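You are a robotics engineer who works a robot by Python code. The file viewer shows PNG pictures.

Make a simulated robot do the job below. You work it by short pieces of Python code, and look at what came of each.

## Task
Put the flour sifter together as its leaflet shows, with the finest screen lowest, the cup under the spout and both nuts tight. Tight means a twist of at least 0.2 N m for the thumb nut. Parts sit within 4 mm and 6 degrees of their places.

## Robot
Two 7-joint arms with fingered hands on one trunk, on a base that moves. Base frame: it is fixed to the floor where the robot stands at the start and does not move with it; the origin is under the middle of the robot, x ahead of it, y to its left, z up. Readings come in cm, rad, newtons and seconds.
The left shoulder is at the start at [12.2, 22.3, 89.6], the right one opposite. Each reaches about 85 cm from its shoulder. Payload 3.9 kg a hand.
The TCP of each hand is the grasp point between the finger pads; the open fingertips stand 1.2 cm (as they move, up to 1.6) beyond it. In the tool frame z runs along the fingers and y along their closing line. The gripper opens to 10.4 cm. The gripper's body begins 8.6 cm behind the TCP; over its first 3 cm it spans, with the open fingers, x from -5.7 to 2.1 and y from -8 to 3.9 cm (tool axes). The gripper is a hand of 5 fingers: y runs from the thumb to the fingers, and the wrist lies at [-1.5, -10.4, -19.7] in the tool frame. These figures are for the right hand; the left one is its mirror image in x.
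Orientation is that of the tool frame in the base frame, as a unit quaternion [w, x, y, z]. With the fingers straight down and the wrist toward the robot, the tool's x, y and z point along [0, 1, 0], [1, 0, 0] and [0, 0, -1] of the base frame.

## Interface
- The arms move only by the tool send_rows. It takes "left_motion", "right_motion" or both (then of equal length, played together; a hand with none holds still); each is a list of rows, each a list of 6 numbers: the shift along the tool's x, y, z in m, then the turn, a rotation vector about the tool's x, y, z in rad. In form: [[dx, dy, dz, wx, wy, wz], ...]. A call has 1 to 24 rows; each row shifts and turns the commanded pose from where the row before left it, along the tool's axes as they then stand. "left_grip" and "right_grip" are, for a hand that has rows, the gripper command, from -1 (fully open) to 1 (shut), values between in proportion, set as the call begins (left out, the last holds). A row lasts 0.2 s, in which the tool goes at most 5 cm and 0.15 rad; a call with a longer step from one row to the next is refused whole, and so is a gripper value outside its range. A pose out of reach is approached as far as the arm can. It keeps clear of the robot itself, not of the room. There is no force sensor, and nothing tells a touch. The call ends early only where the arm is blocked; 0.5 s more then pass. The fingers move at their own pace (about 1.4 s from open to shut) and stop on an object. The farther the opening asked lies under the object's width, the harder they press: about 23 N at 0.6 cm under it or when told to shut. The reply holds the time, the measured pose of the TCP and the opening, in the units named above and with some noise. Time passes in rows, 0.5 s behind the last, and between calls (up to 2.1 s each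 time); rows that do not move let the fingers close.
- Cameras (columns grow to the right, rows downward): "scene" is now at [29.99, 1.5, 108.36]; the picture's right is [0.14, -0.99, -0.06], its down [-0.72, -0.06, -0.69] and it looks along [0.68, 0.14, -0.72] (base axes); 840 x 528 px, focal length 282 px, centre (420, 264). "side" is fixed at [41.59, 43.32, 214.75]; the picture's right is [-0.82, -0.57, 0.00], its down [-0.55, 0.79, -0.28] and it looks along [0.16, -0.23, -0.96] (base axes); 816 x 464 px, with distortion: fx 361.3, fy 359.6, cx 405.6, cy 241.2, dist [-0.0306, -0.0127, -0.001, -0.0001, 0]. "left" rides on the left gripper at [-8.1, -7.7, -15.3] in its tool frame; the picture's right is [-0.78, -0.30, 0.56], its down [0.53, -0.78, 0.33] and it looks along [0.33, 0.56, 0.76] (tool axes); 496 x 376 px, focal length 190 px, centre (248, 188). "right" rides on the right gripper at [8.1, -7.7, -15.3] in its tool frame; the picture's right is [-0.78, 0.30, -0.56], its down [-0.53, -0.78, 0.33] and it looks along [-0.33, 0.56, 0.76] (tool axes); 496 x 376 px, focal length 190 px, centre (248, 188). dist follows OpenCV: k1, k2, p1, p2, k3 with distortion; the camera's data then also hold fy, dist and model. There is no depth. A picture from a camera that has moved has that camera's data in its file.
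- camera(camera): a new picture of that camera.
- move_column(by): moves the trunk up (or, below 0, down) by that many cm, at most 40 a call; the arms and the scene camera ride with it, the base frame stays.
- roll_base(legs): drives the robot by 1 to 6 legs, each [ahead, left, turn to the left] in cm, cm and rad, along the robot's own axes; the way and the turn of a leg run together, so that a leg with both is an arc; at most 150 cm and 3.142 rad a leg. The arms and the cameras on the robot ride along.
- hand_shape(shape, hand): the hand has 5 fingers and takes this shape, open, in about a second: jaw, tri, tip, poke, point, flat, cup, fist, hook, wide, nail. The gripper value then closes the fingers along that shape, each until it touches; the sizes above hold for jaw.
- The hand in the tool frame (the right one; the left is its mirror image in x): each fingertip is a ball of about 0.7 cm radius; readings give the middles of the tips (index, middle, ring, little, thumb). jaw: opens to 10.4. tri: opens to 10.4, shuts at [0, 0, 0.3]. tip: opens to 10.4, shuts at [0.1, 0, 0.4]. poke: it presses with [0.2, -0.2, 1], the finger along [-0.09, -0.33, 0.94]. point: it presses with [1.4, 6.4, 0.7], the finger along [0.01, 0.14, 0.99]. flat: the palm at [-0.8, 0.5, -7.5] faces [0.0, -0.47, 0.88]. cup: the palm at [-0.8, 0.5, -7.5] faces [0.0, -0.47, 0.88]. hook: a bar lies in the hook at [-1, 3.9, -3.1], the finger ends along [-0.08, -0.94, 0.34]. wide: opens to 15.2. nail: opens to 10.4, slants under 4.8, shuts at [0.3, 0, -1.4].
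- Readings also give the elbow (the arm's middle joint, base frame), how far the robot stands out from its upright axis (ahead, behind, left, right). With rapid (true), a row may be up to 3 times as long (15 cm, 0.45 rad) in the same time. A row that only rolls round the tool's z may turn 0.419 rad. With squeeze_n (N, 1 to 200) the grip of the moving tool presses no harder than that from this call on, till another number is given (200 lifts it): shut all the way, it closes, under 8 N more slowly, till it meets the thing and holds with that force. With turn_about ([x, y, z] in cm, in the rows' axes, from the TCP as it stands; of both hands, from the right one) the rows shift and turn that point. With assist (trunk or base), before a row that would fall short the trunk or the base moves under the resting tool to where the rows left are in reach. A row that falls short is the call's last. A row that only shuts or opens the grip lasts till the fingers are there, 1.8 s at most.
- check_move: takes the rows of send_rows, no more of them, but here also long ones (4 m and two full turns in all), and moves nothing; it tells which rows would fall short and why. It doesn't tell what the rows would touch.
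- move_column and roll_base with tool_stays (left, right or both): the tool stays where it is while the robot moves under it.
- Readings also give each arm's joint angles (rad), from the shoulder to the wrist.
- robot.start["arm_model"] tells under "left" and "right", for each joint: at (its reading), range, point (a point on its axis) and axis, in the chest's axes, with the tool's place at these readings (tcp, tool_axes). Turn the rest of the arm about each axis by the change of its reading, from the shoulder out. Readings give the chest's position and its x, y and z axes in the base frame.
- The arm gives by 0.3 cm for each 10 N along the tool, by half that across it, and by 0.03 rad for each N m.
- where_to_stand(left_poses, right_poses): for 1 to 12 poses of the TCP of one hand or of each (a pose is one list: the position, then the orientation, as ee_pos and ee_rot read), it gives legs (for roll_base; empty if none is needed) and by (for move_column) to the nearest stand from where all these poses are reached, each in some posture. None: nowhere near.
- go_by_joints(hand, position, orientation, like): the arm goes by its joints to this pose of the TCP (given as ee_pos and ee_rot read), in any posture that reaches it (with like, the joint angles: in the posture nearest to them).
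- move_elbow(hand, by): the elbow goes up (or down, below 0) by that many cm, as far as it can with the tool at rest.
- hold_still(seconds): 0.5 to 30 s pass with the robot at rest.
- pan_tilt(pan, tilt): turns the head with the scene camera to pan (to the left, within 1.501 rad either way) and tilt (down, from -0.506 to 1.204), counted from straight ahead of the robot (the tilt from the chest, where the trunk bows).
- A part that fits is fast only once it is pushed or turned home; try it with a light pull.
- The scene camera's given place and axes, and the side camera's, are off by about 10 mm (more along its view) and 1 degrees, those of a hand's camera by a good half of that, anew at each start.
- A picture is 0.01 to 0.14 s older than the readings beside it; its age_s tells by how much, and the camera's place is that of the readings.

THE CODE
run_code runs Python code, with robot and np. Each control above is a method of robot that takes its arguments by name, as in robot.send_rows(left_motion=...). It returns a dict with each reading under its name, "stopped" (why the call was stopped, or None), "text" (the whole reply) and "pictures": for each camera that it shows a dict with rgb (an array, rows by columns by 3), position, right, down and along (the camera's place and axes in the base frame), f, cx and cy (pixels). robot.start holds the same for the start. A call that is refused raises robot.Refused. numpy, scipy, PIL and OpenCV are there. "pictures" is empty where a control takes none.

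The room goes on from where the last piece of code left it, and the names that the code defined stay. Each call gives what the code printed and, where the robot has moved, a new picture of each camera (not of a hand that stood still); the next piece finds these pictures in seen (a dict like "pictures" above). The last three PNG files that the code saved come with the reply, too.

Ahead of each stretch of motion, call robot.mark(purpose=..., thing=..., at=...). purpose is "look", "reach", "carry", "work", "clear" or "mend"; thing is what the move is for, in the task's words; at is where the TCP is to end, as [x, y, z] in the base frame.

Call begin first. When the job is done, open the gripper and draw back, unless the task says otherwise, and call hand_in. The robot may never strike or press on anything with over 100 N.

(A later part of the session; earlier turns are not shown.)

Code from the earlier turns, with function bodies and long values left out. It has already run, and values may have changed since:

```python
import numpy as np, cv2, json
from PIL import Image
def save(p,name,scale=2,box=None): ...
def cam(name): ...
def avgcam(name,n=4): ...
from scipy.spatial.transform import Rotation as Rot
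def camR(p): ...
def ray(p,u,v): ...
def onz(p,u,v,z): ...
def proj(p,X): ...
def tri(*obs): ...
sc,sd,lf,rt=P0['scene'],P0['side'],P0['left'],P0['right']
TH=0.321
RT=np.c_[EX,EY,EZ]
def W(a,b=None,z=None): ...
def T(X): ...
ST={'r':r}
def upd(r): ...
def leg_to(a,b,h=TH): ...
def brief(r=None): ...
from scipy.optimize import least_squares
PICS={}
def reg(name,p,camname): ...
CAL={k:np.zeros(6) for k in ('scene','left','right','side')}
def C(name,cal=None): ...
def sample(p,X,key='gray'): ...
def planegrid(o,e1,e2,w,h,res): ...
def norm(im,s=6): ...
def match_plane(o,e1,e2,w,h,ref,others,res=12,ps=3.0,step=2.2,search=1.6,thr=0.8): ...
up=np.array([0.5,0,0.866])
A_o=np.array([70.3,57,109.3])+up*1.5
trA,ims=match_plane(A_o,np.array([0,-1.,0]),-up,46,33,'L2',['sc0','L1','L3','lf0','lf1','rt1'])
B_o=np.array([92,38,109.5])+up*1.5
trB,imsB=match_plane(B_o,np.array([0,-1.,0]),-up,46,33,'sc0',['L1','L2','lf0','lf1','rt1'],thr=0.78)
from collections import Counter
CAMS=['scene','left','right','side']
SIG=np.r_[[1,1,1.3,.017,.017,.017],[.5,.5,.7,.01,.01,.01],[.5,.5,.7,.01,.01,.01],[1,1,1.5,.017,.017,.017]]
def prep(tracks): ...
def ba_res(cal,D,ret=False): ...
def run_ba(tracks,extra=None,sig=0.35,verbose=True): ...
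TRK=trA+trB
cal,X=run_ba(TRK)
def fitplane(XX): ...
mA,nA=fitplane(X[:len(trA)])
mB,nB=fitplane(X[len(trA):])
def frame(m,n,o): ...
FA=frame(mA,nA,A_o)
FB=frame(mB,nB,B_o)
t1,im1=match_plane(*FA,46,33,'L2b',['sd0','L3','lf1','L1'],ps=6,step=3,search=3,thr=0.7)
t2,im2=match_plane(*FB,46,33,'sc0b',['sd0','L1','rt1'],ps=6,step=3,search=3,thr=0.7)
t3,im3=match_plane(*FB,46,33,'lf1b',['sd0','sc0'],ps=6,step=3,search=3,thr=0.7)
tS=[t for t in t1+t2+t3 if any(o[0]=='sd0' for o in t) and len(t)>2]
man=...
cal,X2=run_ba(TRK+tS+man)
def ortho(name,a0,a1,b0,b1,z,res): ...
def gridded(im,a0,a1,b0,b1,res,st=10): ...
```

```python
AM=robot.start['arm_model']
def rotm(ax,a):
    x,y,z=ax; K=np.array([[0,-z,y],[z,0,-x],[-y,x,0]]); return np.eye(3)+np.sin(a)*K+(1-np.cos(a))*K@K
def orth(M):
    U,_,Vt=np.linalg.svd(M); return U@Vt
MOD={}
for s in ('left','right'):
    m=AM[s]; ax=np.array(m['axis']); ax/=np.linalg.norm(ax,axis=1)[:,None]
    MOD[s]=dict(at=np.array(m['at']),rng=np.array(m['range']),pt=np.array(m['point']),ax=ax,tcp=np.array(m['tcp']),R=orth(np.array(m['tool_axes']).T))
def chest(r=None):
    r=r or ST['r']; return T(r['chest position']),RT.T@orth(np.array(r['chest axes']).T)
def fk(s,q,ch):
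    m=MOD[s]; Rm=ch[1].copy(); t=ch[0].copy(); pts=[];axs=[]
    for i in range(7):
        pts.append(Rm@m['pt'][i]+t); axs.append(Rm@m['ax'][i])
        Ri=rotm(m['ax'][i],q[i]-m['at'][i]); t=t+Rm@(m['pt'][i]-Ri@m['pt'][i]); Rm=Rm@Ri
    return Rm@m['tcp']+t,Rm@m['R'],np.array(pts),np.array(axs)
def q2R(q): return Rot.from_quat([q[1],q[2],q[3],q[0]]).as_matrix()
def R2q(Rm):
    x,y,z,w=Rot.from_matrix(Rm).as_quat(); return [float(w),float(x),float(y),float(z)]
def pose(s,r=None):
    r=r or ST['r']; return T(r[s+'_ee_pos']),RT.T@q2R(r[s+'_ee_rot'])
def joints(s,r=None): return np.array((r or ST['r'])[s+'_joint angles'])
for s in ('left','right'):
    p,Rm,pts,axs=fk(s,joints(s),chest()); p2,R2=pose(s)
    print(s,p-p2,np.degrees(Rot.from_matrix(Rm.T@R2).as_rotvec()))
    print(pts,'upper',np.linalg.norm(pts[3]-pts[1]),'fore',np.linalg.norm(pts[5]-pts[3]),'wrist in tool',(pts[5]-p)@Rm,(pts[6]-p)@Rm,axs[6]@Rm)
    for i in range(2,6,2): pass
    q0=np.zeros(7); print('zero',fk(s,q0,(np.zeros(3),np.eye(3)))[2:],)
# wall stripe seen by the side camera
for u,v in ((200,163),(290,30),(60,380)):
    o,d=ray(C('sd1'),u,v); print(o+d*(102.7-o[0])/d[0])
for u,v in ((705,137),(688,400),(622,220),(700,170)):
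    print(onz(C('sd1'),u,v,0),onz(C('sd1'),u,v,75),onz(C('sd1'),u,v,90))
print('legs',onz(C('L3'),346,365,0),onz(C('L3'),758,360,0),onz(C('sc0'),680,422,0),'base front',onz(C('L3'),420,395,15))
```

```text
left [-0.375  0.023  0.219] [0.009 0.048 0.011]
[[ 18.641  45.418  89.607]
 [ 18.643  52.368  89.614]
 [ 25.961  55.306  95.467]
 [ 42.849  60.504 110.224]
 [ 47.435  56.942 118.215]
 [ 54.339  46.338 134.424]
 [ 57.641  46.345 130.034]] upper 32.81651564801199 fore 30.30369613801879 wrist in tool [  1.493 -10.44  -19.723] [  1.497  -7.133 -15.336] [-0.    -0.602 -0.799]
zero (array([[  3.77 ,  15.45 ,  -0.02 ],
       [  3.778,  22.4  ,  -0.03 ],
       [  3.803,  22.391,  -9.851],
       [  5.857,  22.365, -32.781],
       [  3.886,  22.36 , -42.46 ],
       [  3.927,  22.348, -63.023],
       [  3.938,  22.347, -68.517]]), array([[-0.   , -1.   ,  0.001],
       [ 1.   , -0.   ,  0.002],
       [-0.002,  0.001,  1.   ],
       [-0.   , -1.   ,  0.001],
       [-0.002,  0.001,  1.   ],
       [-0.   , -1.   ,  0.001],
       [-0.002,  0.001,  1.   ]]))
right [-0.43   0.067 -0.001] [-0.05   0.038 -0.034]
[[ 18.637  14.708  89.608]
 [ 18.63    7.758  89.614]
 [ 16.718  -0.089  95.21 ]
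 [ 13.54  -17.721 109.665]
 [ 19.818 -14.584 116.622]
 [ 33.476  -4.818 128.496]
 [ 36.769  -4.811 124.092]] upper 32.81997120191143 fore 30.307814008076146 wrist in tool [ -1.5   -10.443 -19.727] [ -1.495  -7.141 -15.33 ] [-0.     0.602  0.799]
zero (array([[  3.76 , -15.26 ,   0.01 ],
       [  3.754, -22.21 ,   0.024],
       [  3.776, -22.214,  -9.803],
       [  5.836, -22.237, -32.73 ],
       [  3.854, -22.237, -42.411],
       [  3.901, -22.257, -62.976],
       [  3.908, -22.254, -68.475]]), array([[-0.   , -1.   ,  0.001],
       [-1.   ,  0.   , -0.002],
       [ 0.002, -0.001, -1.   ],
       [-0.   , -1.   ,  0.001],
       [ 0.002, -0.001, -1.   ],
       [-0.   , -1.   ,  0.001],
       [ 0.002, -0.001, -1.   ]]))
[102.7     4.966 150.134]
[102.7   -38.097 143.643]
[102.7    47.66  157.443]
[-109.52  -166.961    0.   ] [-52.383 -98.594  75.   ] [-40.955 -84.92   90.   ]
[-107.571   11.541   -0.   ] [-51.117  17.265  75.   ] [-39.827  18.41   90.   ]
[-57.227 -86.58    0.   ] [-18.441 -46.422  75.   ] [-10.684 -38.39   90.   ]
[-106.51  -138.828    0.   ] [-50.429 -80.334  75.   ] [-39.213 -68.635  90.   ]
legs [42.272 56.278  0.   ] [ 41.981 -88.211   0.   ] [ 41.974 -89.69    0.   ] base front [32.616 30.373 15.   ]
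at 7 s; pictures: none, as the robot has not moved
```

```python
robot.mark(purpose="reach",thing="cup",at=W(75.5,-66,86).tolist())
r=upd(robot.move_column(by=22,tool_stays='left'));brief()
print(r['text'])
```

```text
t 10.7 robot a,b [ 6.381 30.094] h 0.321 trunk [-27.0, 12.1] out [66.2, 38.5, 45.2, 54.6] head [-0.002, 0.749]
  left T [ 65.116  44.719 114.39 ] w 10.37 jaw q [1.815, 0.545, -1.246, 1.457, 1.18, -1.6, 0.843] elbowT [ 37.53   67.802 121.35 ]
  right T [ 44.388  -3.357 130.54 ] w 10.36 jaw q [0.143, 2.278, 0.548, 1.696, 2.143, -1.382, 0.456] elbowT [  9.022 -16.415 137.31 ]
time: 10.7
left_ee_pos: [47.68, 62.98, 114.39]
left_ee_rot: [-0.002, 0.585, 0.811, -0.001]
left_width: 10.37
left_shape: jaw
left_fingertips: [[-0.68, 5.76, 0.23], [1.08, 5.92, 0.44], [2.79, 5.99, 0.07], [4.3, 5.64, -1.87], [-0.07, -5.88, 0.17]]
left_joint angles: [1.815, 0.545, -1.246, 1.457, 1.18, -1.6, 0.843]
left_elbow: [14.22, 76.18, 121.35]
right_ee_pos: [43.18, 10.82, 130.54]
right_ee_rot: [0.0, 0.585, 0.811, 0.002]
right_width: 10.36
right_shape: jaw
right_fingertips: [[0.66, 5.83, 0.27], [-1.12, 5.83, 0.42], [-2.87, 5.83, -0.01], [-4.26, 5.78, -1.91], [-0.01, -5.88, 0.1]]
right_joint angles: [0.143, 2.278, 0.548, 1.696, 2.143, -1.382, 0.456]
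right_elbow: [13.74, -12.73, 137.31]
trunk travel left (down, up): [-27.0, 12.1]
robot x, y, heading: [-3.44, 30.57, 0.321]
stands out: [66.2, 38.5, 45.2, 54.6]
chest position: [-4.54, 29.97, 115.4]
chest axes: [[0.9475, 0.3148, -0.0564], [-0.3153, 0.949, 0.0007], [0.0538, 0.0171, 0.9984]]
head pan, tilt: [-0.002, 0.749]
at 11 s; pictures: scene, right, side
```

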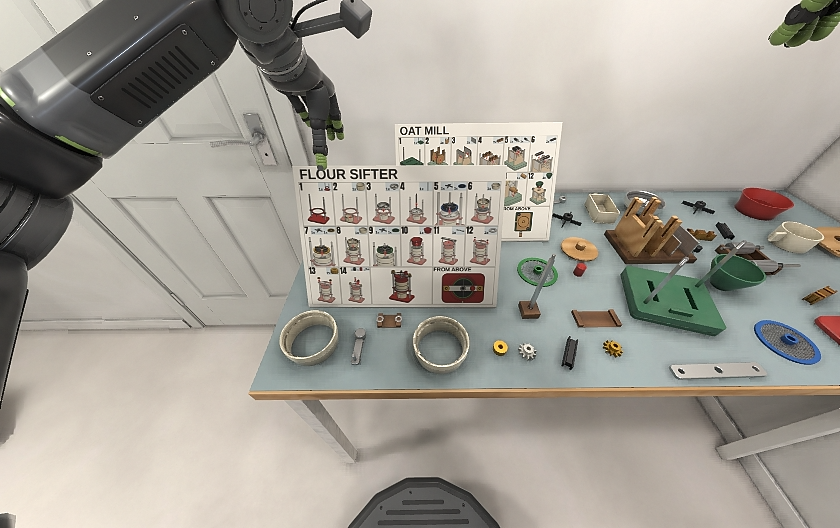

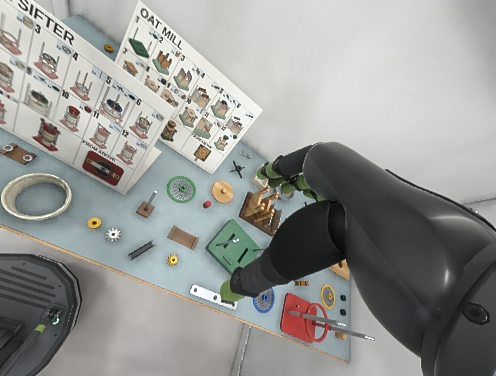

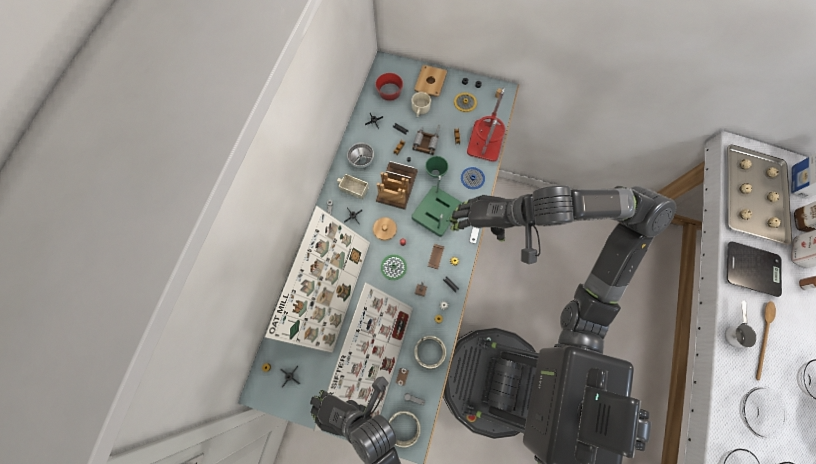

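```python
def snap(name,camname,n=3): return reg(name,avgcam(camname,n),camname)
snap('s2','scene',4); snap('r2','right',3)
print(C('s2')['position'])
c=C('s2')
print('skirt floor',onz(c,800,512,0),onz(c,700,415,0),onz(C('sd1'),560,193,0),onz(C('sd1'),520,181,0))
print('corner',onz(C('sd1'),378,51,82.5),onz(c,787,190,82.5))
save(PICS['s2'],'a.png',4,(540,170,840,420))
save(PICS['r2'],'b.png',6,(230,250,400,376))
```

```text
[ 18.044  29.913 134.341]
skirt floor [  23.783 -103.998    0.   ] [ 55.606 -90.967   0.   ] [-15.658 -93.991  -0.   ] [ 11.078 -95.121   0.   ]
corner [101.968 -94.671  82.5  ] [101.775 -95.451  82.5  ]
at 11 s; pictures: a.png, b.png
```

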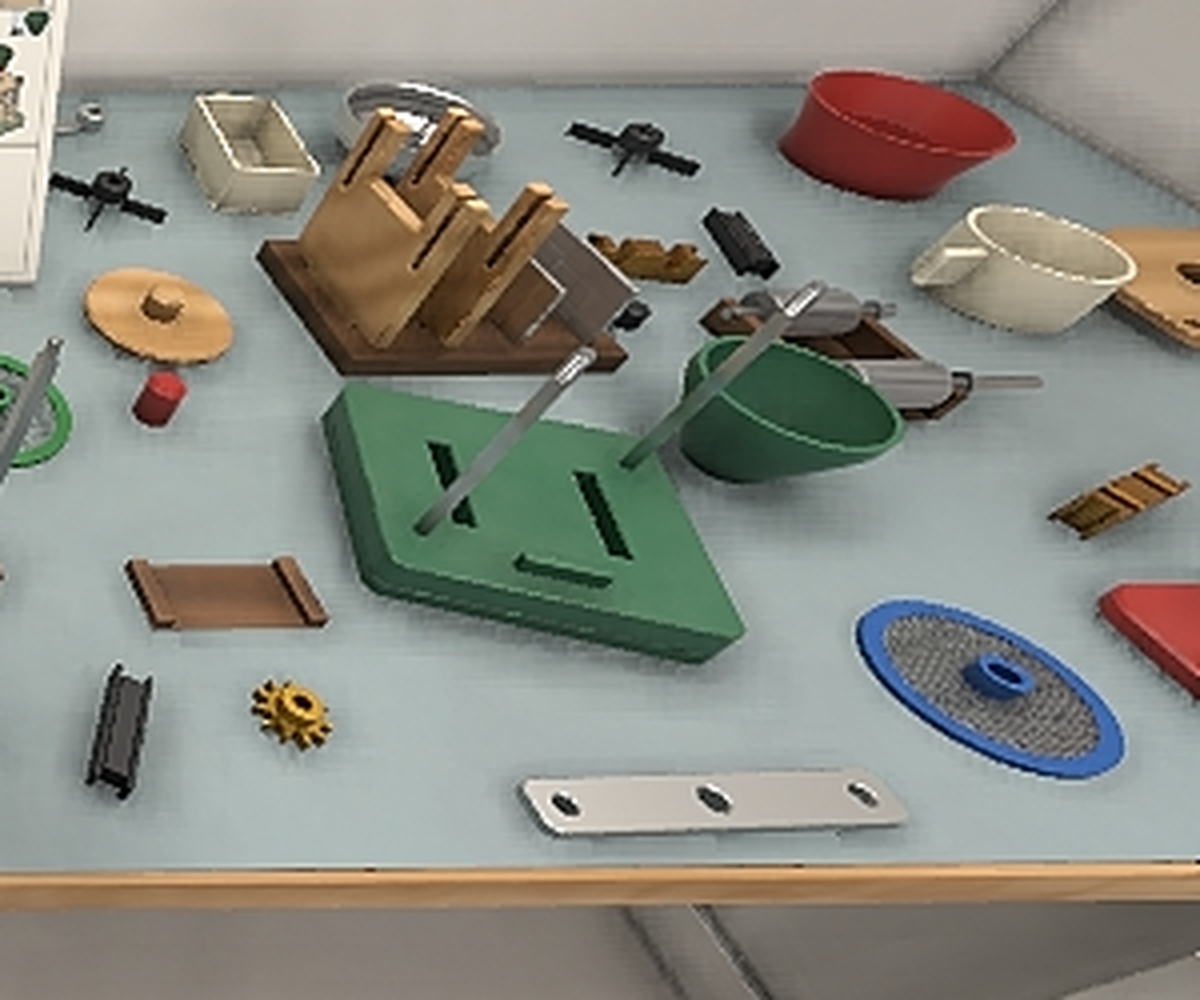

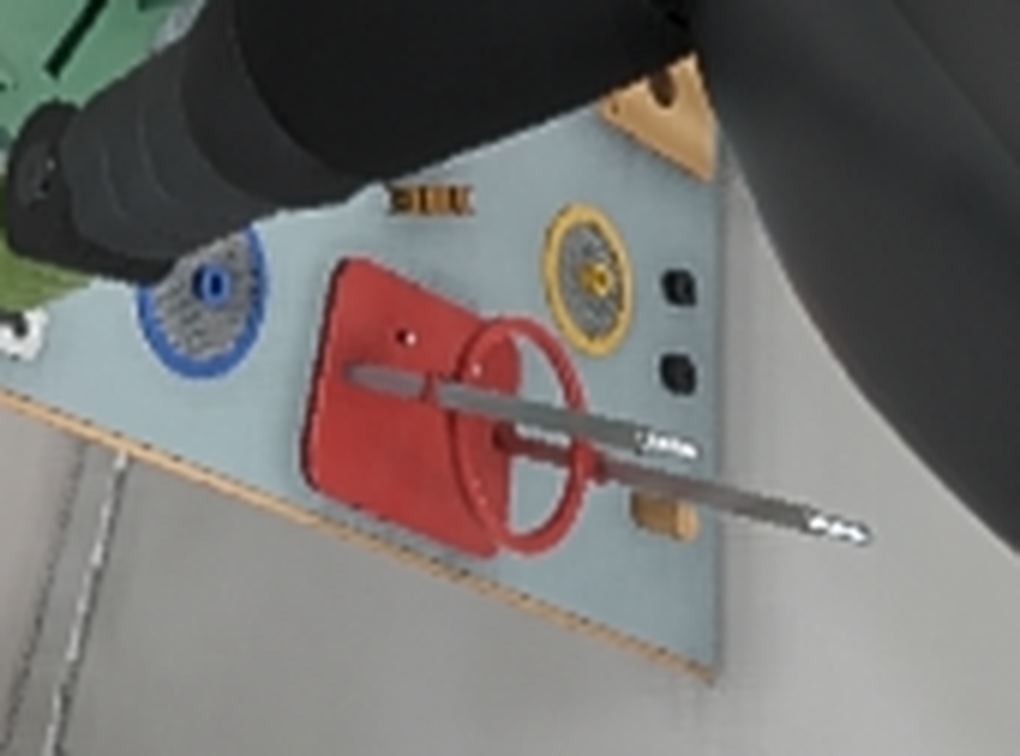

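```python
R0=np.array([[0,1,0],[1,0,0],[0,0,-1.]]).T
def Rz(d): return rotm([0,0,1],np.radians(d))
def Ry(d): return rotm([0,1,0],np.radians(d))
def Rx(d): return rotm([1,0,0],np.radians(d))
def ori(s,yaw=0,lean=0,pitch=0):
    # lean>0: hand leans to the little-finger side; pitch>0: fingers point forward (wrist comes down)
    return Rz(yaw)@R0@Rx(-pitch)@Ry(lean if s=='right' else -lean)
CHREL={}
def chest_at(a,b,h=0,rel=None):
    if rel is None:
        x,y,th=ST['r']['robot x, y, heading']; p,Rm=chest(); Z=Rz(-np.degrees(th-TH)); rel=(Z@(p-T([x,y,0])),Z@Rm)
    Z=Rz(np.degrees(h)); return Z@rel[0]+[a,b,0],Z@rel[1]
def ik(s,p,Rm,q0,ch,iters=60,null=0.0,mid=None):
    q=np.array(q0,float); lo,hi=MOD[s]['rng'].T
    for i in range(iters):
        t,Rc,pts,axs=fk(s,q,ch); e=np.r_[(p-t)/30,Rot.from_matrix(Rm@Rc.T).as_rotvec()]
        if np.linalg.norm(e)<2e-4 and (null==0 or i>iters*0.7): break
        J=np.r_[np.cross(axs,t-pts).T/30,axs.T]
        w=np.ones(7)
        for k in range(2):
            Jw=J*w; Ji=Jw.T@np.linalg.inv(Jw@Jw.T+1e-4*np.eye(6)); dq=w*(Ji@e)
            blk=((q<=lo+1e-6)&(dq<0))|((q>=hi-1e-6)&(dq>0))
            if not blk.any(): break
            w[blk]=0
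        if null and i<iters*0.7:
            g=-( (q-(lo+hi)/2)/((hi-lo)/2) )**7; dq+=null*(np.eye(7)-np.linalg.pinv(J)@J)@g
        n=np.abs(dq).max(); q=np.clip(q+dq*min(1,0.4/max(n,1e-9)),lo,hi)
    t,Rc,pts,axs=fk(s,q,ch); err=np.linalg.norm(np.r_[(p-t)/30,Rot.from_matrix(Rm@Rc.T).as_rotvec()])
    return q,err,pts
def margin(s,q): lo,hi=MOD[s]['rng'].T; return float(np.minimum(q-lo,hi-q).min())
rng_=np.random.default_rng(0)
def iks(s,p,Rm,ch,n=10,show=3):
    lo,hi=MOD[s]['rng'].T; out=[]
    for k in range(n):
        q0=joints(s)+(rng_.normal(size=7)*0.6 if k else 0); q,e,pts=ik(s,np.array(p,float),Rm,np.clip(q0,lo,hi),ch,iters=50,null=0.5)
        if e<2e-3 and not any(np.abs(q-o[1]).max()<0.3 for o in out): out.append((margin(s,q),q,pts[3]))
    out.sort(key=lambda o:-o[0])
    for o in out[:show]: print('   m %.2f'%o[0],o[1].round(2),'elbow',o[2].round(0))
    if not out and show: print('   none')
    return out
print(ori('left',0,35)[:,2],ori('left',90,35)[:,2],ori('right',0,0,30)[:,2])
for st in [(14,-38,0),(18,-42,-0.2),(15,-48,0),(10,-42,-0.4)]:
    ch=chest_at(*st); print(st)
    print(' pick');iks('left',[75.3,-66,86],ori('left',0,35),ch,n=5,show=2)
    print(' pre');iks('left',[30,-62,88],ori('left',90,35),ch,n=6,show=2)
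    print(' place');iks('left',[39,-62,87],ori('left',90,35),ch,n=6,show=2)
rr=robot.check_move(left_motion=[[0,0,0.05,0,0,0]]); print(rr)
```

```text
[ 0.    -0.574 -0.819] [ 0.574 -0.    -0.819] [ 0.5    0.    -0.866]
(14, -38, 0)
 pick
   none
 pre
   none
 place
   none
(18, -42, -0.2)
 pick
   m 0.51 [ 1.16  0.11 -1.29  1.25  0.49 -0.94  1.65] elbow [ 54. -25. 101.]
 pre
   none
 place
   none
(15, -48, 0)
 pick
   m 0.38 [ 1.23 -0.02 -1.37  1.05  0.71 -0.77  1.43] elbow [ 48. -28. 103.]
 pre
   none
 place
   none
(10, -42, -0.4)
 pick
   m 0.70 [ 1.18  0.3  -1.22  1.13  0.6  -0.84  1.56] elbow [ 51. -27. 102.]
 pre
   none
 place
   none
{'stopped': None, 'text': 'every row is in reach\nleft fingertips at the last pose, as now bent (base frame): [[53.2, 64.3, 109.3], [52.8, 66.0, 109.2], [52.3, 67.6, 109.6], [51.6, 68.9, 111.5], [41.9, 61.2, 109.4]]', 'every row is in reach': '', 'left fingertips at the last pose, as now bent (base frame)': [[53.2, 64.3, 109.3], [52.8, 66.0, 109.2], [52.3, 67.6, 109.6], [51.6, 68.9, 111.5], [41.9, 61.2, 109.4]], 'pictures': {}}
at 11 s; pictures: scene, side
```

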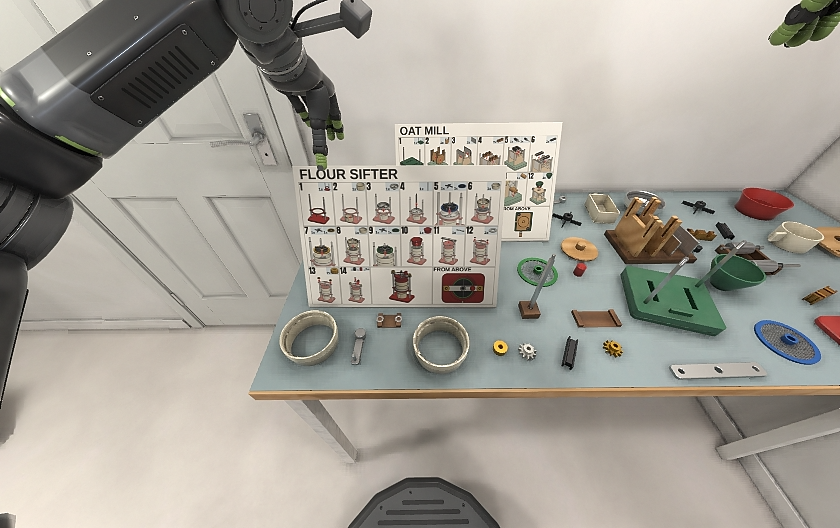

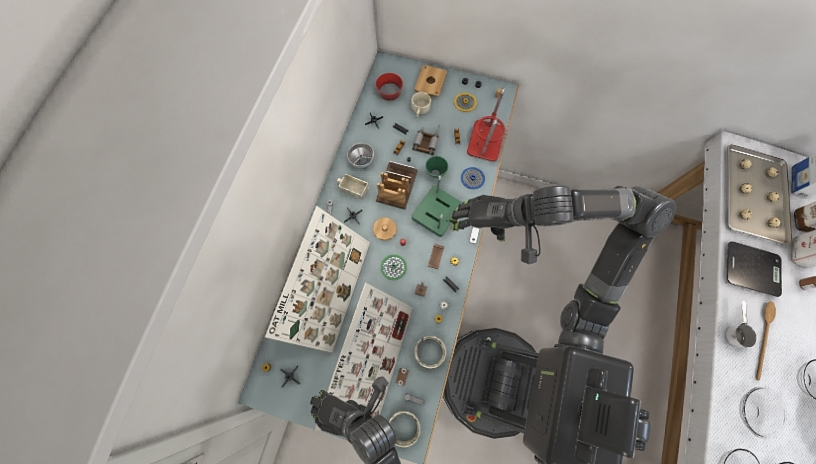

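```python
ZERO={s:fk(s,np.zeros(7),(np.zeros(3),np.eye(3))) for s in ('left','right')}
def wrap(a): return (a+np.pi)%(2*np.pi)-np.pi
PHI=np.radians(np.arange(-180,180,5.))
def ika(s,p,Rm,ch,phi=PHI):
    """all swivel solutions: returns q (n,7), elbow(n,3), margin(n)"""
    t0,Rt0,pts0,_=ZERO[s]; sg=1 if s=='left' else -1
    S=pts0[1]; u=pts0[3]-S; f=pts0[5]-pts0[3]; u=u*[1,0,1]; f=f*[1,0,1]
    pc=ch[1].T@(np.array(p,float)-ch[0]); Rh=ch[1].T@Rm@Rt0.T
    w=pc+Rh@(pts0[5]-t0)-S; D=np.linalg.norm(w); lu,lf_=np.linalg.norm(u),np.linalg.norm(f)
    c=(D*D-lu*lu-lf_*lf_)/(2*lu*lf_)
    if abs(c)>1: return np.zeros((0,7)),np.zeros((0,3)),np.zeros(0)
    q4=np.arccos(c)+np.arctan2(u[0],-u[2])-np.arctan2(f[0],-f[2])
    R4=rotm([0,-1,0],q4); w0=u+R4@f; n=w/D; n0=w0/np.linalg.norm(w0)
    ax=np.cross(n0,n); Ra=rotm(ax/np.linalg.norm(ax),np.arctan2(np.linalg.norm(ax),n0@n))
    Rs=Rot.from_rotvec(phi[:,None]*n).as_matrix()@Ra
    e=Rot.from_matrix(Rs).as_euler('YXZ'); e2=np.c_[e[:,0]+np.pi,np.pi-e[:,1],e[:,2]+np.pi]
    Rw=np.transpose(Rs@R4,(0,2,1))@Rh
    g=Rot.from_matrix(Rw).as_euler('ZYZ'); g2=np.c_[g[:,0]+np.pi,-g[:,1],g[:,2]+np.pi]
    Q=[]
    for ee in (e,e2):
        for gg in (g,g2):
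            Q.append(np.c_[-ee[:,0],sg*ee[:,1],sg*ee[:,2],np.full(len(phi),q4),sg*gg[:,0],-gg[:,1],sg*gg[:,2]])
    Q=wrap(np.vstack(Q)); el=np.tile((Rs@u+S)@ch[1].T+ch[0],(4,1)); lo,hi=MOD[s]['rng'].T
    mg=np.minimum(Q-lo,hi-Q).min(1); ok=mg>0
    return Q[ok],el[ok],mg[ok]
def best(s,p,Rm,ch,branch=True):
    Q,el,mg=ika(s,p,Rm,ch)
    ok=(el[:,1]>-87)&((el[:,2]>93)|(el[:,0]<28))
    if branch: ok&=Q[:,5]<0
    if not ok.any(): return -1,None,None
    i=np.argmax(np.where(ok,mg,-1)); return round(mg[i],2),Q[i].round(2),el[i].round(0)
for s in ('left','right'):
    Q,el,mg=ika(s,*pose(s),chest()); i=np.abs(Q-joints(s)).max(1).argmin(); print(Q[i],joints(s))
REL0=chest_at(0,0,0); print(REL0)
def rel_h(dz): return (REL0[0]+[0,0,dz],REL0[1])
res=[]
for dz in (0,12):
  for a in (0,6,12,18):
    for b in (-35,-42,-50,-58):
      for h in (0.3,0,-0.3,-0.6,-0.9):
        ch=chest_at(a,b,h,rel_h(dz))
        m=[best('left',p,ori('left',90,30),ch)[0] for p in ([30,-62,88],[39,-62,87])]
        res.append((min(m),dz,a,b,h))
res.sort(reverse=True); print(res[:25])
res=[]
for dz in (0,12):
  for a in (0,6,12,18):
    for b in (-15,-22,-30,-38):
      for h in (0,-0.3,-0.6):
        ch=chest_at(a,b,h,rel_h(dz))
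        m=[best('right',p,ori('right',-90,35),ch)[0] for p in ([30,-62,88],[39,-62,87])]
        res.append((min(m),dz,a,b,h))
res.sort(reverse=True); print(res[:40])
```

```text
[ 1.82   0.541 -1.257  1.442  1.184 -1.592  0.836] [ 1.815  0.545 -1.246  1.457  1.18  -1.6    0.843]
[ 0.127  2.275  0.56   1.691  2.136 -1.383  0.456] [ 0.143  2.278  0.548  1.696  2.143 -1.382  0.456]
(array([ -1.233,  -0.222, 115.4  ]), array([[ 0.998,  0.   ,  0.056],
       [-0.   ,  1.   , -0.001],
       [-0.056,  0.001,  0.998]]))
[(np.float64(0.33), 0, 6, -50, -0.9), (np.float64(0.32), 12, 0, -50, -0.9), (np.float64(0.31), 12, 6, -50, -0.9), (np.float64(0.31), 0, 0, -58, -0.6), (np.float64(0.3), 12, 0, -42, -0.9), (np.float64(0.29), 12, 12, -58, -0.9), (np.float64(0.29), 12, 0, -58, -0.9), (np.float64(0.29), 0, 0, -50, -0.9), (np.float64(0.28), 12, 6, -58, -0.9), (np.float64(0.28), 12, 0, -58, -0.6), (np.float64(0.28), 0, 0, -42, -0.9), (np.float64(0.27), 0, 6, -58, -0.6), (np.float64(0.26), 12, 6, -42, -0.9), (np.float64(0.26), 12, 6, -58, -0.6), (np.float64(0.26), 12, 0, -50, -0.6), (np.float64(0.26), 0, 12, -50, -0.9), (np.float64(0.26), 0, 6, -42, -0.9), (np.float64(0.26), 0, 0, -50, -0.6), (np.float64(0.25), 12, 12, -50, -0.9), (np.float64(0.24), 12, 0, -35, -0.9), (np.float64(0.24), 0, 0, -35, -0.9), (np.float64(0.21), 12, 18, -58, -0.9), (np.float64(0.2), 12, 0, -58, -0.3), (np.float64(0.2), 0, 0, -58, -0.3), (np.float64(0.19), 0, 12, -58, -0.9)]
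[(np.float64(0.63), 12, 0, -15, -0.6), (np.float64(0.54), 12, 0, -22, -0.6), (np.float64(0.49), 12, 0, -30, -0.6), (np.float64(0.48), 12, 6, -15, -0.6), (np.float64(0.43), 12, 0, -15, -0.3), (np.float64(0.42), 12, 0, -38, -0.6), (np.float64(0.41), 0, 0, -15, -0.6), (np.float64(0.38), 12, 6, -22, -0.6), (np.float64(0.36), 12, 0, -38, -0.3), (np.float64(0.35), 12, 12, -15, -0.6), (np.float64(0.35), 12, 6, -38, -0.6), (np.float64(0.35), 12, 0, -22, -0.3), (np.float64(0.33), 12, 6, -30, -0.6), (np.float64(0.32), 12, 0, -30, -0.3), (np.float64(0.3), 12, 6, -15, -0.3), (np.float64(0.3), 0, 0, -22, -0.6), (np.float64(0.29), 12, 0, -15, 0), (np.float64(0.26), 12, 18, -15, -0.6), (np.float64(0.25), 0, 0, -30, -0.6), (np.float64(0.24), 12, 12, -22, -0.6), (np.float64(0.23), 12, 6, -38, -0.3), (np.float64(0.23), 0, 6, -15, -0.6), (np.float64(0.23), 0, 0, -38, -0.6), (np.float64(0.22), 12, 0, -38, 0), (np.float64(0.21), 12, 12, -15, -0.3), (np.float64(0.21), 12, 12, -38, -0.6), (np.float64(0.21), 12, 6, -22, -0.3), (np.float64(0.2), 12, 6, -15, 0), (np.float64(0.2), 12, 0, -22, 0), (np.float64(0.19), 12, 12, -30, -0.6), (np.float64(0.18), 12, 6, -30, -0.3), (np.float64(0.18), 0, 0, -15, -0.3), (np.float64(0.17), 12, 18, -15, -0.3), (np.float64(0.17), 12, 0, -30, 0), (np.float64(0.16), 12, 18, -15, 0), (np.float64(0.16), 12, 12, -15, 0), (np.float64(0.15), 12, 18, -22, -0.6), (np.float64(0.13), 12, 12, -38, -0.3), (np.float64(0.13), 12, 6, -38, 0), (np.float64(0.12), 12, 12, -22, -0.3)]
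at 11 s; pictures: none, as the robot has not moved
```

```python
from scipy.interpolate import PchipInterpolator, CubicSpline
# exact tool pose from the hand camera's given pose
MOUNT={}
def mount_fit(s,pairs):
    ps=[];Rs=[]
    for rr,pic in pairs:
        p=np.array(rr[s+'_ee_pos']);Rm=q2R(rr[s+'_ee_rot']); ps.append(Rm.T@(pic['position']-p)); Rs.append(Rm.T@orth(camR(pic)))
    return np.mean(ps,0),orth(np.mean(Rs,0)),np.std(ps,0)
for s,pl in (('left',[(robot.start,lf)]),('right',[(robot.start,rt),(ST['r'],PICS['r2'])])): print(s,mount_fit(s,pl))
def path(p0,Ra,wps,v=4.0,w=0.13,ease=True,minrows=1):
    P=[np.array(p0,float)];Rs=[Ra]
    for p,Rm in wps: P.append(np.array(p,float)); Rs.append(Rs[-1] if Rm is None else Rm)
    P=np.array(P); rv=[np.zeros(3)]
    dr=[Rot.from_matrix(Rs[i+1]@Rs[i].T).as_rotvec() for i in range(len(Rs)-1)]
    d=np.array([max(np.linalg.norm(P[i+1]-P[i])/v,np.linalg.norm(dr[i])/w,1e-3) for i in range(len(dr))]); t=np.r_[0,np.cumsum(d)]
    f=PchipInterpolator(t,P) if len(P)>2 else (lambda x:P[0]+(P[1]-P[0])*x/t[-1])
    n=max(minrows,int(np.ceil(t[-1]+(1.0 if ease and t[-1]>2 else -1e-6))))
    while True:
        sp=np.ones(n)
        if ease and n>=4: sp[0]=0.55; sp[-1]=0.45
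        ts=np.cumsum(sp)/sp.sum()*t[-1]; out=[]
        for x in ts:
            i=min(np.searchsorted(t,x-1e-9)-1,len(dr)-1); i=max(i,0)
            out.append((np.array(f(x)),Rot.from_rotvec(dr[i]*(x-t[i])/d[i]).as_matrix()@Rs[i]))
        rows=torows(p0,Ra,out)
        A=np.array(rows)
        if np.linalg.norm(A[:,:3],axis=1).max()<0.0495 and np.linalg.norm(A[:,3:],axis=1).max()<0.149: return out
        n+=1
def torows(p,Rm,poses):
    rows=[]
    for p1,R1_ in poses:
        rows.append([float(x) for x in np.r_[Rm.T@(p1-p)/100,Rot.from_matrix(Rm.T@R1_).as_rotvec()]]); p,Rm=p1,R1_
    return rows
def track(s,poses,ch=None,q=None):
    ch=ch or chest(); q=joints(s) if q is None else q; out=[]
    for p,Rm in poses:
        q,e,pts=ik(s,p,Rm,q,ch,iters=12,null=0.15); out.append((q,e,pts))
    return out
p,Rm=pose('right')
wp=[((33,-17,113),ori('right',-25)),((22,-21,88),ori('right',-30)),((13,-12,58),ori('right',-15)),((7,-1,36),ori('right',0))]
ps=path(p,Rm,wp,v=4.7); print(len(ps))
for (pp,_),(q,e,pts) in list(zip(ps,track('right',ps)))[::2]: print(pp.round(0),q.round(2),'%.3f'%e,pts[3].round(0))
print(robot.check_move(right_motion=torows(p,Rm,ps)[:24])['text'])
```

```text
left (array([ -8.139,  -7.551, -15.151]), array([[-0.776,  0.535,  0.334],
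       [-0.296, -0.777,  0.556],
       [ 0.556,  0.333,  0.761]]), array([0., 0., 0.]))
right (array([  8.062,  -7.723, -15.231]), array([[-0.775, -0.536, -0.335],
       [ 0.297, -0.776,  0.556],
       [-0.558,  0.331,  0.761]]), array([0.073, 0.111, 0.086]))
25
[ 43.  -5. 129.] [ 0.17  2.19  0.55  1.76  2.06 -1.42  0.51] 0.000 [  8. -18. 135.]
[ 39. -11. 123.] [ 0.52  1.95  0.27  1.97  1.83 -1.55  0.64] 0.000 [  5. -23. 127.]
[ 35. -16. 116.] [ 1.2   1.93 -0.47  2.16  1.68 -1.56  0.7 ] 0.000 [ -0. -23. 121.]
[ 31. -18. 109.] [ 1.38  2.2  -0.9   2.33  1.6  -1.29  0.69] 0.000 [ -8. -20. 121.]
[ 27. -20. 100.] [ 1.54  2.37 -1.33  2.43  1.39 -1.1   0.62] 0.000 [-13. -16. 117.]
[ 23. -21.  92.] [ 1.53  2.5  -1.71  2.44  1.09 -0.83  0.64] 0.000 [-16. -14. 117.]
[ 20. -21.  83.] [ 1.44  2.46 -2.07  2.37  0.65 -0.51  0.86] 0.000 [-15. -14. 119.]
[ 18. -18.  75.] [ 1.59  2.43 -2.45  2.23  0.19 -0.38  1.06] 0.000 [-15. -15. 114.]
[ 15. -15.  66.] [ 1.84  2.57 -2.57  2.07  0.74 -0.36  0.26] 0.142 [-17. -11. 108.]
[ 13. -12.  58.] [ 1.96  2.57 -2.57  1.91  1.12 -0.5  -0.2 ] 0.397 [-16. -11. 105.]
[11. -8. 50.] [ 2.07  2.57 -2.57  1.68  1.59 -0.67 -0.79] 0.640 [-15. -11. 102.]
[ 8. -4. 42.] [ 2.21  2.57 -2.57  1.38  1.87 -0.93 -1.25] 0.901 [-13. -11.  99.]
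[ 7. -1. 36.] [ 2.97  2.57 -1.43  0.03  1.21 -1.   -2.83] 1.111 [  3. -12.  90.]
every row is in reach
right fingertips at the last pose, as now bent (base frame): [[12.5, 2.4, 37.8], [13.1, 0.8, 37.7], [13.6, -0.8, 38.1], [13.8, -2.3, 40.0], [1.5, -1.7, 38.0]]
at 11 s; pictures: scene, side
```

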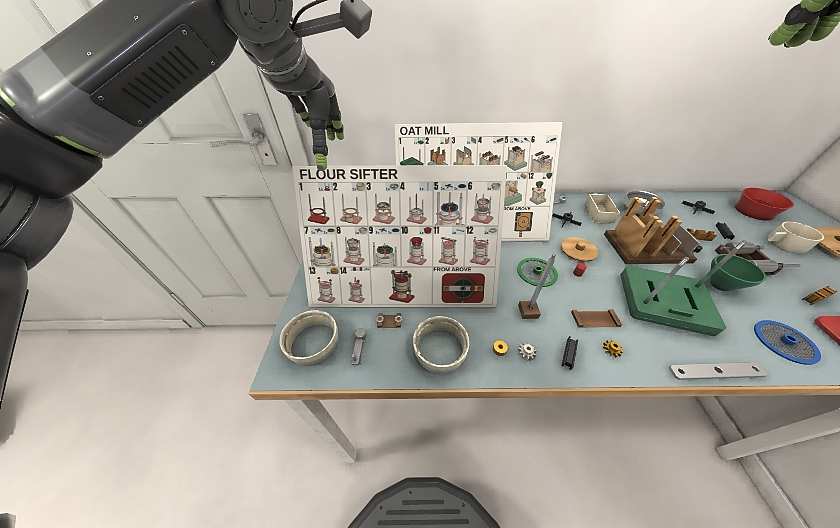

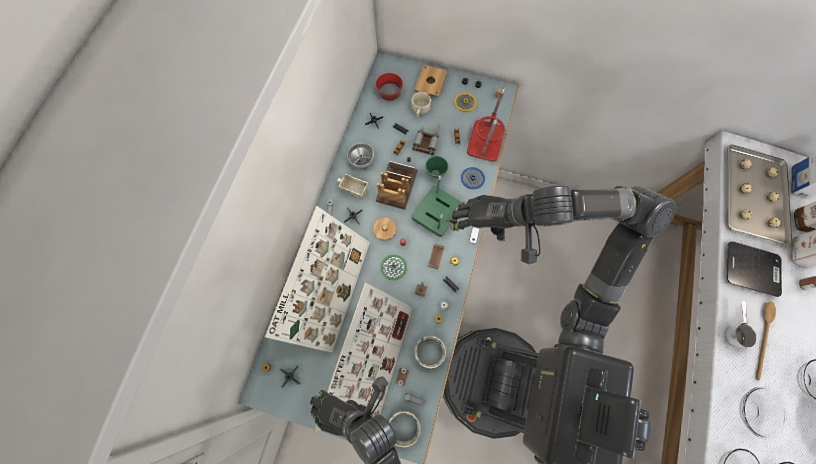

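```python
def chk(s,ps,p=None,Rm=None):
    if p is None: p,Rm=pose(s)
    t=robot.check_move(**{s+'_motion':torows(p,Rm,ps)[:24]})['text']; return t.split('\n'+s+' fingertips')[0]
p,Rm=pose('right')
for wp in ([((40,-28,112),ori('right',-35)),((28,-36,85),ori('right',-45)),((16,-22,55),ori('right',-25)),((8,-2,36),ori('right',0))],
           [((42,-16,108),ori('right',-15)),((26,-22,80),ori('right',-20)),((16,-12,55),ori('right',-10)),((8,-2,36),ori('right',0))]):
    ps=path(p,Rm,wp,v=4.7); print(len(ps))
    for (pp,_),(q,e,pts) in list(zip(ps,track('right',ps)))[::3]: print(pp.round(0),q.round(2),'%.3f'%e,pts[3].round(0))
print(best('right',(8,-2,36),ori('right',0),chest(),False))
```

```text
30
[ 44.  -6. 129.] [ 0.13  2.21  0.56  1.7   2.06 -1.41  0.48] 0.000 [  9. -18. 136.]
[ 43. -18. 122.] [ 0.38  1.94  0.25  1.76  1.73 -1.49  0.53] 0.000 [  7. -23. 127.]
[ 41. -27. 114.] [ 0.94  1.89 -0.47  1.83  1.51 -1.41  0.63] 0.000 [  3. -24. 123.]
[ 37. -32. 104.] [ 1.06  2.06 -0.99  1.9   1.44 -1.02  0.7 ] 0.000 [ -2. -22. 124.]
[ 31. -35.  92.] [ 1.09  2.12 -1.46  1.92  1.2  -0.65  0.86] 0.000 [ -4. -21. 123.]
[ 26. -35.  80.] [ 1.2   2.06 -1.91  1.85  0.69 -0.37  1.25] 0.000 [ -4. -22. 120.]
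[ 21. -31.  69.] [ 1.62  2.02 -2.57  1.76 -0.24 -0.29  1.94] 0.000 [ -4. -22. 114.]
[ 17. -24.  58.] [ 0.25  1.39 -1.85  1.59 -0.93 -0.82  2.97] 0.000 [ 10. -24. 107.]
[ 13. -16.  48.] [-0.17  1.06 -1.42  1.29 -1.15 -0.8   2.86] 0.000 [  5. -20.  98.]
[10. -7. 40.] [-0.23  0.68 -1.31  0.89 -1.48 -0.76  2.88] 0.000 [  2. -11.  89.]
25
[ 44.  -5. 128.] [ 0.13  2.2   0.56  1.75  2.05 -1.39  0.5 ] 0.000 [  9. -18. 135.]
[ 43. -12. 116.] [ 0.41  1.81  0.2   2.    1.66 -1.45  0.62] 0.000 [  8. -24. 123.]
[ 41. -17. 104.] [ 0.88  1.99 -0.71  2.17  1.49 -1.01  0.69] 0.000 [  1. -23. 124.]
[ 34. -20.  93.] [ 0.95  2.15 -1.3   2.27  1.13 -0.58  0.82] 0.000 [ -3. -21. 126.]
[ 26. -22.  81.] [ 1.22  2.15 -1.96  2.21  0.44 -0.38  1.18] 0.000 [ -6. -21. 121.]
[ 21. -19.  69.] [ 1.27  1.85 -2.51  2.03 -0.79 -0.51  2.33] 0.000 [  1. -24. 116.]
[ 17. -13.  57.] [ 0.24  1.3  -1.88  1.75 -0.97 -0.94  2.64] 0.000 [ 10. -23. 105.]
[12. -7. 45.] [-0.1   0.9  -1.55  1.27 -1.18 -0.88  2.67] 0.000 [  5. -17.  94.]
[ 8. -2. 36.] [-0.15  0.46 -1.5   0.57 -1.53 -0.82  2.98] 0.000 [ 3. -5. 86.]
(np.float64(0.54), array([-0.01,  0.44, -2.01,  0.57,  2.03,  0.95, -0.11]), array([ 6., -4., 85.]))
at 11 s; pictures: none, as the robot has not moved
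```

```python
def jpath(s,qs,n=9,ch=None):
    ch=ch or chest(); qs=np.array(qs); f=PchipInterpolator(np.linspace(0,1,len(qs)),qs)
    return [fk(s,f(x),ch)[:2] for x in np.linspace(0,1,n)[1:]]
qs=[joints('right'),[0.1,1.3,0.0,1.55,1.3,-1.15,0.5],[-0.3,0.22,-0.15,0.75,0.3,-0.55,0.2]]
wp=jpath('right',qs,7)
p,Rm=pose('right'); ps=path(p,Rm,wp,v=4.8,w=0.145); print(len(ps))
for (pp,R_),(q,e,pts) in list(zip(ps,track('right',ps)))[::3]+[(ps[-1],track('right',ps)[-1])]: print(pp.round(0),R_[:,2].round(1),q.round(2),'%.3f'%e,pts[3].round(0),'cam',(pp+R_@[8.1,-7.7,-15.3]).round(0))
print(chk('right',ps))
```

```text
30
[ 45.  -5. 129.] [-0.  0. -1.] [ 0.1   2.2   0.57  1.69  2.07 -1.4   0.47] 0.000 [ 10. -18. 136.] cam [ 38.   3. 145.]
[ 47. -15. 120.] [-0.   0.1 -1. ] [ 0.1   1.95  0.4   1.68  1.86 -1.39  0.49] 0.000 [ 10. -22. 128.] cam [ 42.  -8. 136.]
[ 49. -22. 108.] [-0.1  0.2 -1. ] [ 0.11  1.72  0.21  1.64  1.67 -1.3   0.48] 0.000 [ 11. -25. 121.] cam [ 45. -15. 125.]
[ 49. -23.  95.] [-0.1  0.3 -1. ] [ 0.1   1.44  0.1   1.61  1.42 -1.24  0.51] 0.000 [ 11. -25. 111.] cam [ 47. -17. 113.]
[ 49. -23.  81.] [-0.1  0.3 -0.9] [ 0.11  1.25 -0.11  1.51  1.25 -1.06  0.51] 0.000 [ 11. -23. 105.] cam [ 48. -18.  99.]
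[ 46. -21.  68.] [-0.2  0.3 -0.9] [ 0.06  1.06 -0.24  1.39  1.08 -0.9   0.53] 0.000 [ 11. -21.  99.] cam [ 46. -16.  86.]
[ 39. -18.  56.] [-0.3  0.3 -0.9] [ 0.03  0.9  -0.37  1.23  0.93 -0.79  0.51] 0.000 [ 10. -17.  94.] cam [ 42. -12.  74.]
[ 30. -15.  47.] [-0.4  0.2 -0.9] [-0.05  0.75 -0.45  1.11  0.78 -0.68  0.55] 0.000 [  8. -14.  91.] cam [34. -8. 64.]
[ 20. -10.  40.] [-0.5  0.2 -0.8] [-0.11  0.63 -0.55  0.98  0.7  -0.6   0.51] 0.000 [  6. -11.  88.] cam [26. -3. 57.]
[ 9. -3. 36.] [-0.7  0.2 -0.7] [-0.18  0.47 -0.64  0.83  0.56 -0.51  0.53] 0.000 [ 3. -6. 86.] cam [16.  4. 52.]
[ 3.  0. 34.] [-0.7  0.1 -0.7] [-0.22  0.39 -0.67  0.75  0.46 -0.48  0.58] 0.000 [ 2. -4. 85.] cam [10.  8. 50.]
every row is in reach
at 11 s; pictures: scene, side
```

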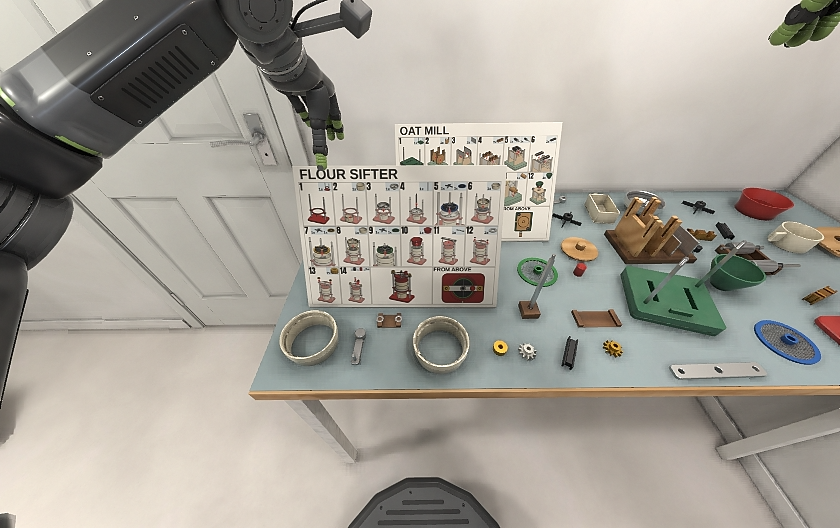

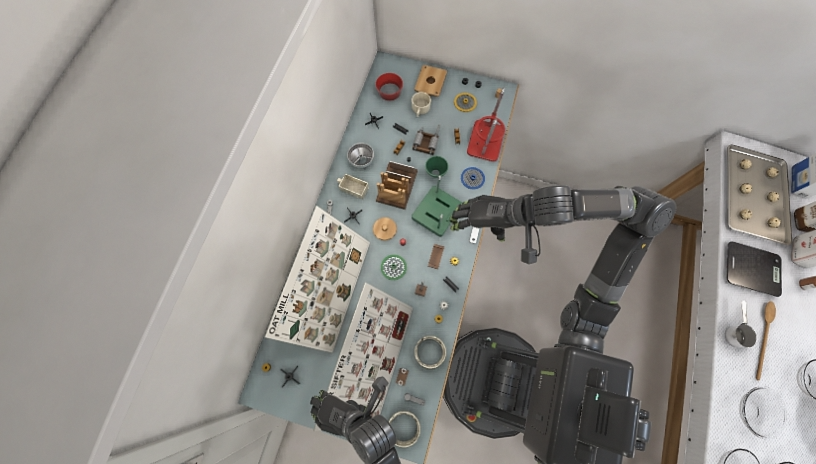

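```python
qs=[joints('right'),[-0.35,1.75,0.2,1.6,1.6,-1.3,0.5],[-0.65,1.1,-0.1,1.4,1.1,-1.05,0.45],[-0.3,0.22,-0.15,0.75,0.3,-0.55,0.2]]
wp=jpath('right',qs,10)
p,Rm=pose('right'); ps=path(p,Rm,wp,v=4.8,w=0.145); print(len(ps))
tk=track('right',ps)
for (pp,R_),(q,e,pts) in list(zip(ps,tk))[::2]+[(ps[-1],tk[-1])]: print(pp.round(0),R_[:,2].round(1),q.round(2),'%.3f'%e,pts[3].round(0),'cam',(pp+R_@[8.1,-7.7,-15.3]).round(0))
print(chk('right',ps))
```

```text
29
[ 45.  -5. 129.] [-0.  0. -1.] [ 0.07  2.22  0.58  1.69  2.07 -1.4   0.48] 0.000 [ 10. -18. 136.] cam [ 38.   3. 144.]
[ 47. -10. 121.] [-0.1  0.  -1. ] [-0.05  2.12  0.52  1.68  1.95 -1.41  0.49] 0.000 [ 12. -20. 133.] cam [ 43.  -2. 138.]
[ 47. -15. 113.] [-0.3  0.1 -1. ] [-0.11  2.01  0.41  1.68  1.85 -1.39  0.5 ] 0.000 [ 13. -22. 129.] cam [ 46.  -6. 130.]
[ 47. -19. 105.] [-0.4  0.1 -0.9] [-0.21  1.94  0.3   1.64  1.78 -1.33  0.49] 0.000 [ 14. -23. 127.] cam [ 48. -11. 122.]
[ 44. -23.  97.] [-0.4  0.1 -0.9] [-0.28  1.86  0.18  1.61  1.7  -1.27  0.49] 0.000 [ 14. -24. 124.] cam [ 48. -14. 113.]
[ 40. -25.  89.] [-0.5  0.1 -0.8] [-0.34  1.77  0.07  1.59  1.63 -1.22  0.49] 0.000 [ 13. -24. 121.] cam [ 46. -17. 105.]
[ 34. -27.  81.] [-0.6  0.2 -0.8] [-0.39  1.66 -0.03  1.56  1.54 -1.18  0.49] 0.000 [ 12. -25. 117.] cam [ 42. -19.  97.]
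[ 28. -27.  75.] [-0.7  0.2 -0.7] [-0.39  1.59 -0.23  1.55  1.49 -1.09  0.51] 0.000 [ 11. -25. 115.] cam [ 37. -20.  89.]
[ 21. -27.  68.] [-0.7  0.2 -0.6] [-0.41  1.5  -0.38  1.5   1.44 -1.01  0.52] 0.000 [  9. -25. 112.] cam [ 32. -20.  82.]
[ 14. -26.  63.] [-0.8  0.3 -0.6] [-0.44  1.41 -0.51  1.45  1.37 -0.88  0.54] 0.000 [  7. -24. 109.] cam [ 25. -19.  76.]
[  7. -23.  56.] [-0.8  0.3 -0.6] [-0.44  1.25 -0.63  1.36  1.24 -0.76  0.58] 0.000 [  5. -23. 104.] cam [ 19. -17.  70.]
[  2. -20.  49.] [-0.7  0.3 -0.6] [-0.39  1.04 -0.73  1.21  1.06 -0.63  0.64] 0.000 [  3. -20.  99.] cam [ 14. -13.  63.]
[  0. -14.  42.] [-0.7  0.2 -0.6] [-0.32  0.8  -0.8   1.03  0.83 -0.54  0.71] 0.000 [  1. -15.  93.] cam [11. -7. 56.]
[ 1. -6. 37.] [-0.7  0.2 -0.7] [-0.24  0.6  -0.86  0.87  0.65 -0.47  0.71] 0.000 [ 2. -9. 88.] cam [10.  1. 52.]
[ 3.  0. 34.] [-0.7  0.1 -0.7] [-0.17  0.44 -0.89  0.75  0.51 -0.44  0.74] 0.000 [ 3. -5. 85.] cam [10.  8. 50.]
[ 3.  0. 34.] [-0.7  0.1 -0.7] [-0.17  0.44 -0.89  0.75  0.51 -0.44  0.74] 0.000 [ 3. -5. 85.] cam [10.  8. 50.]
every row is in reach
at 11 s; pictures: scene, side
```

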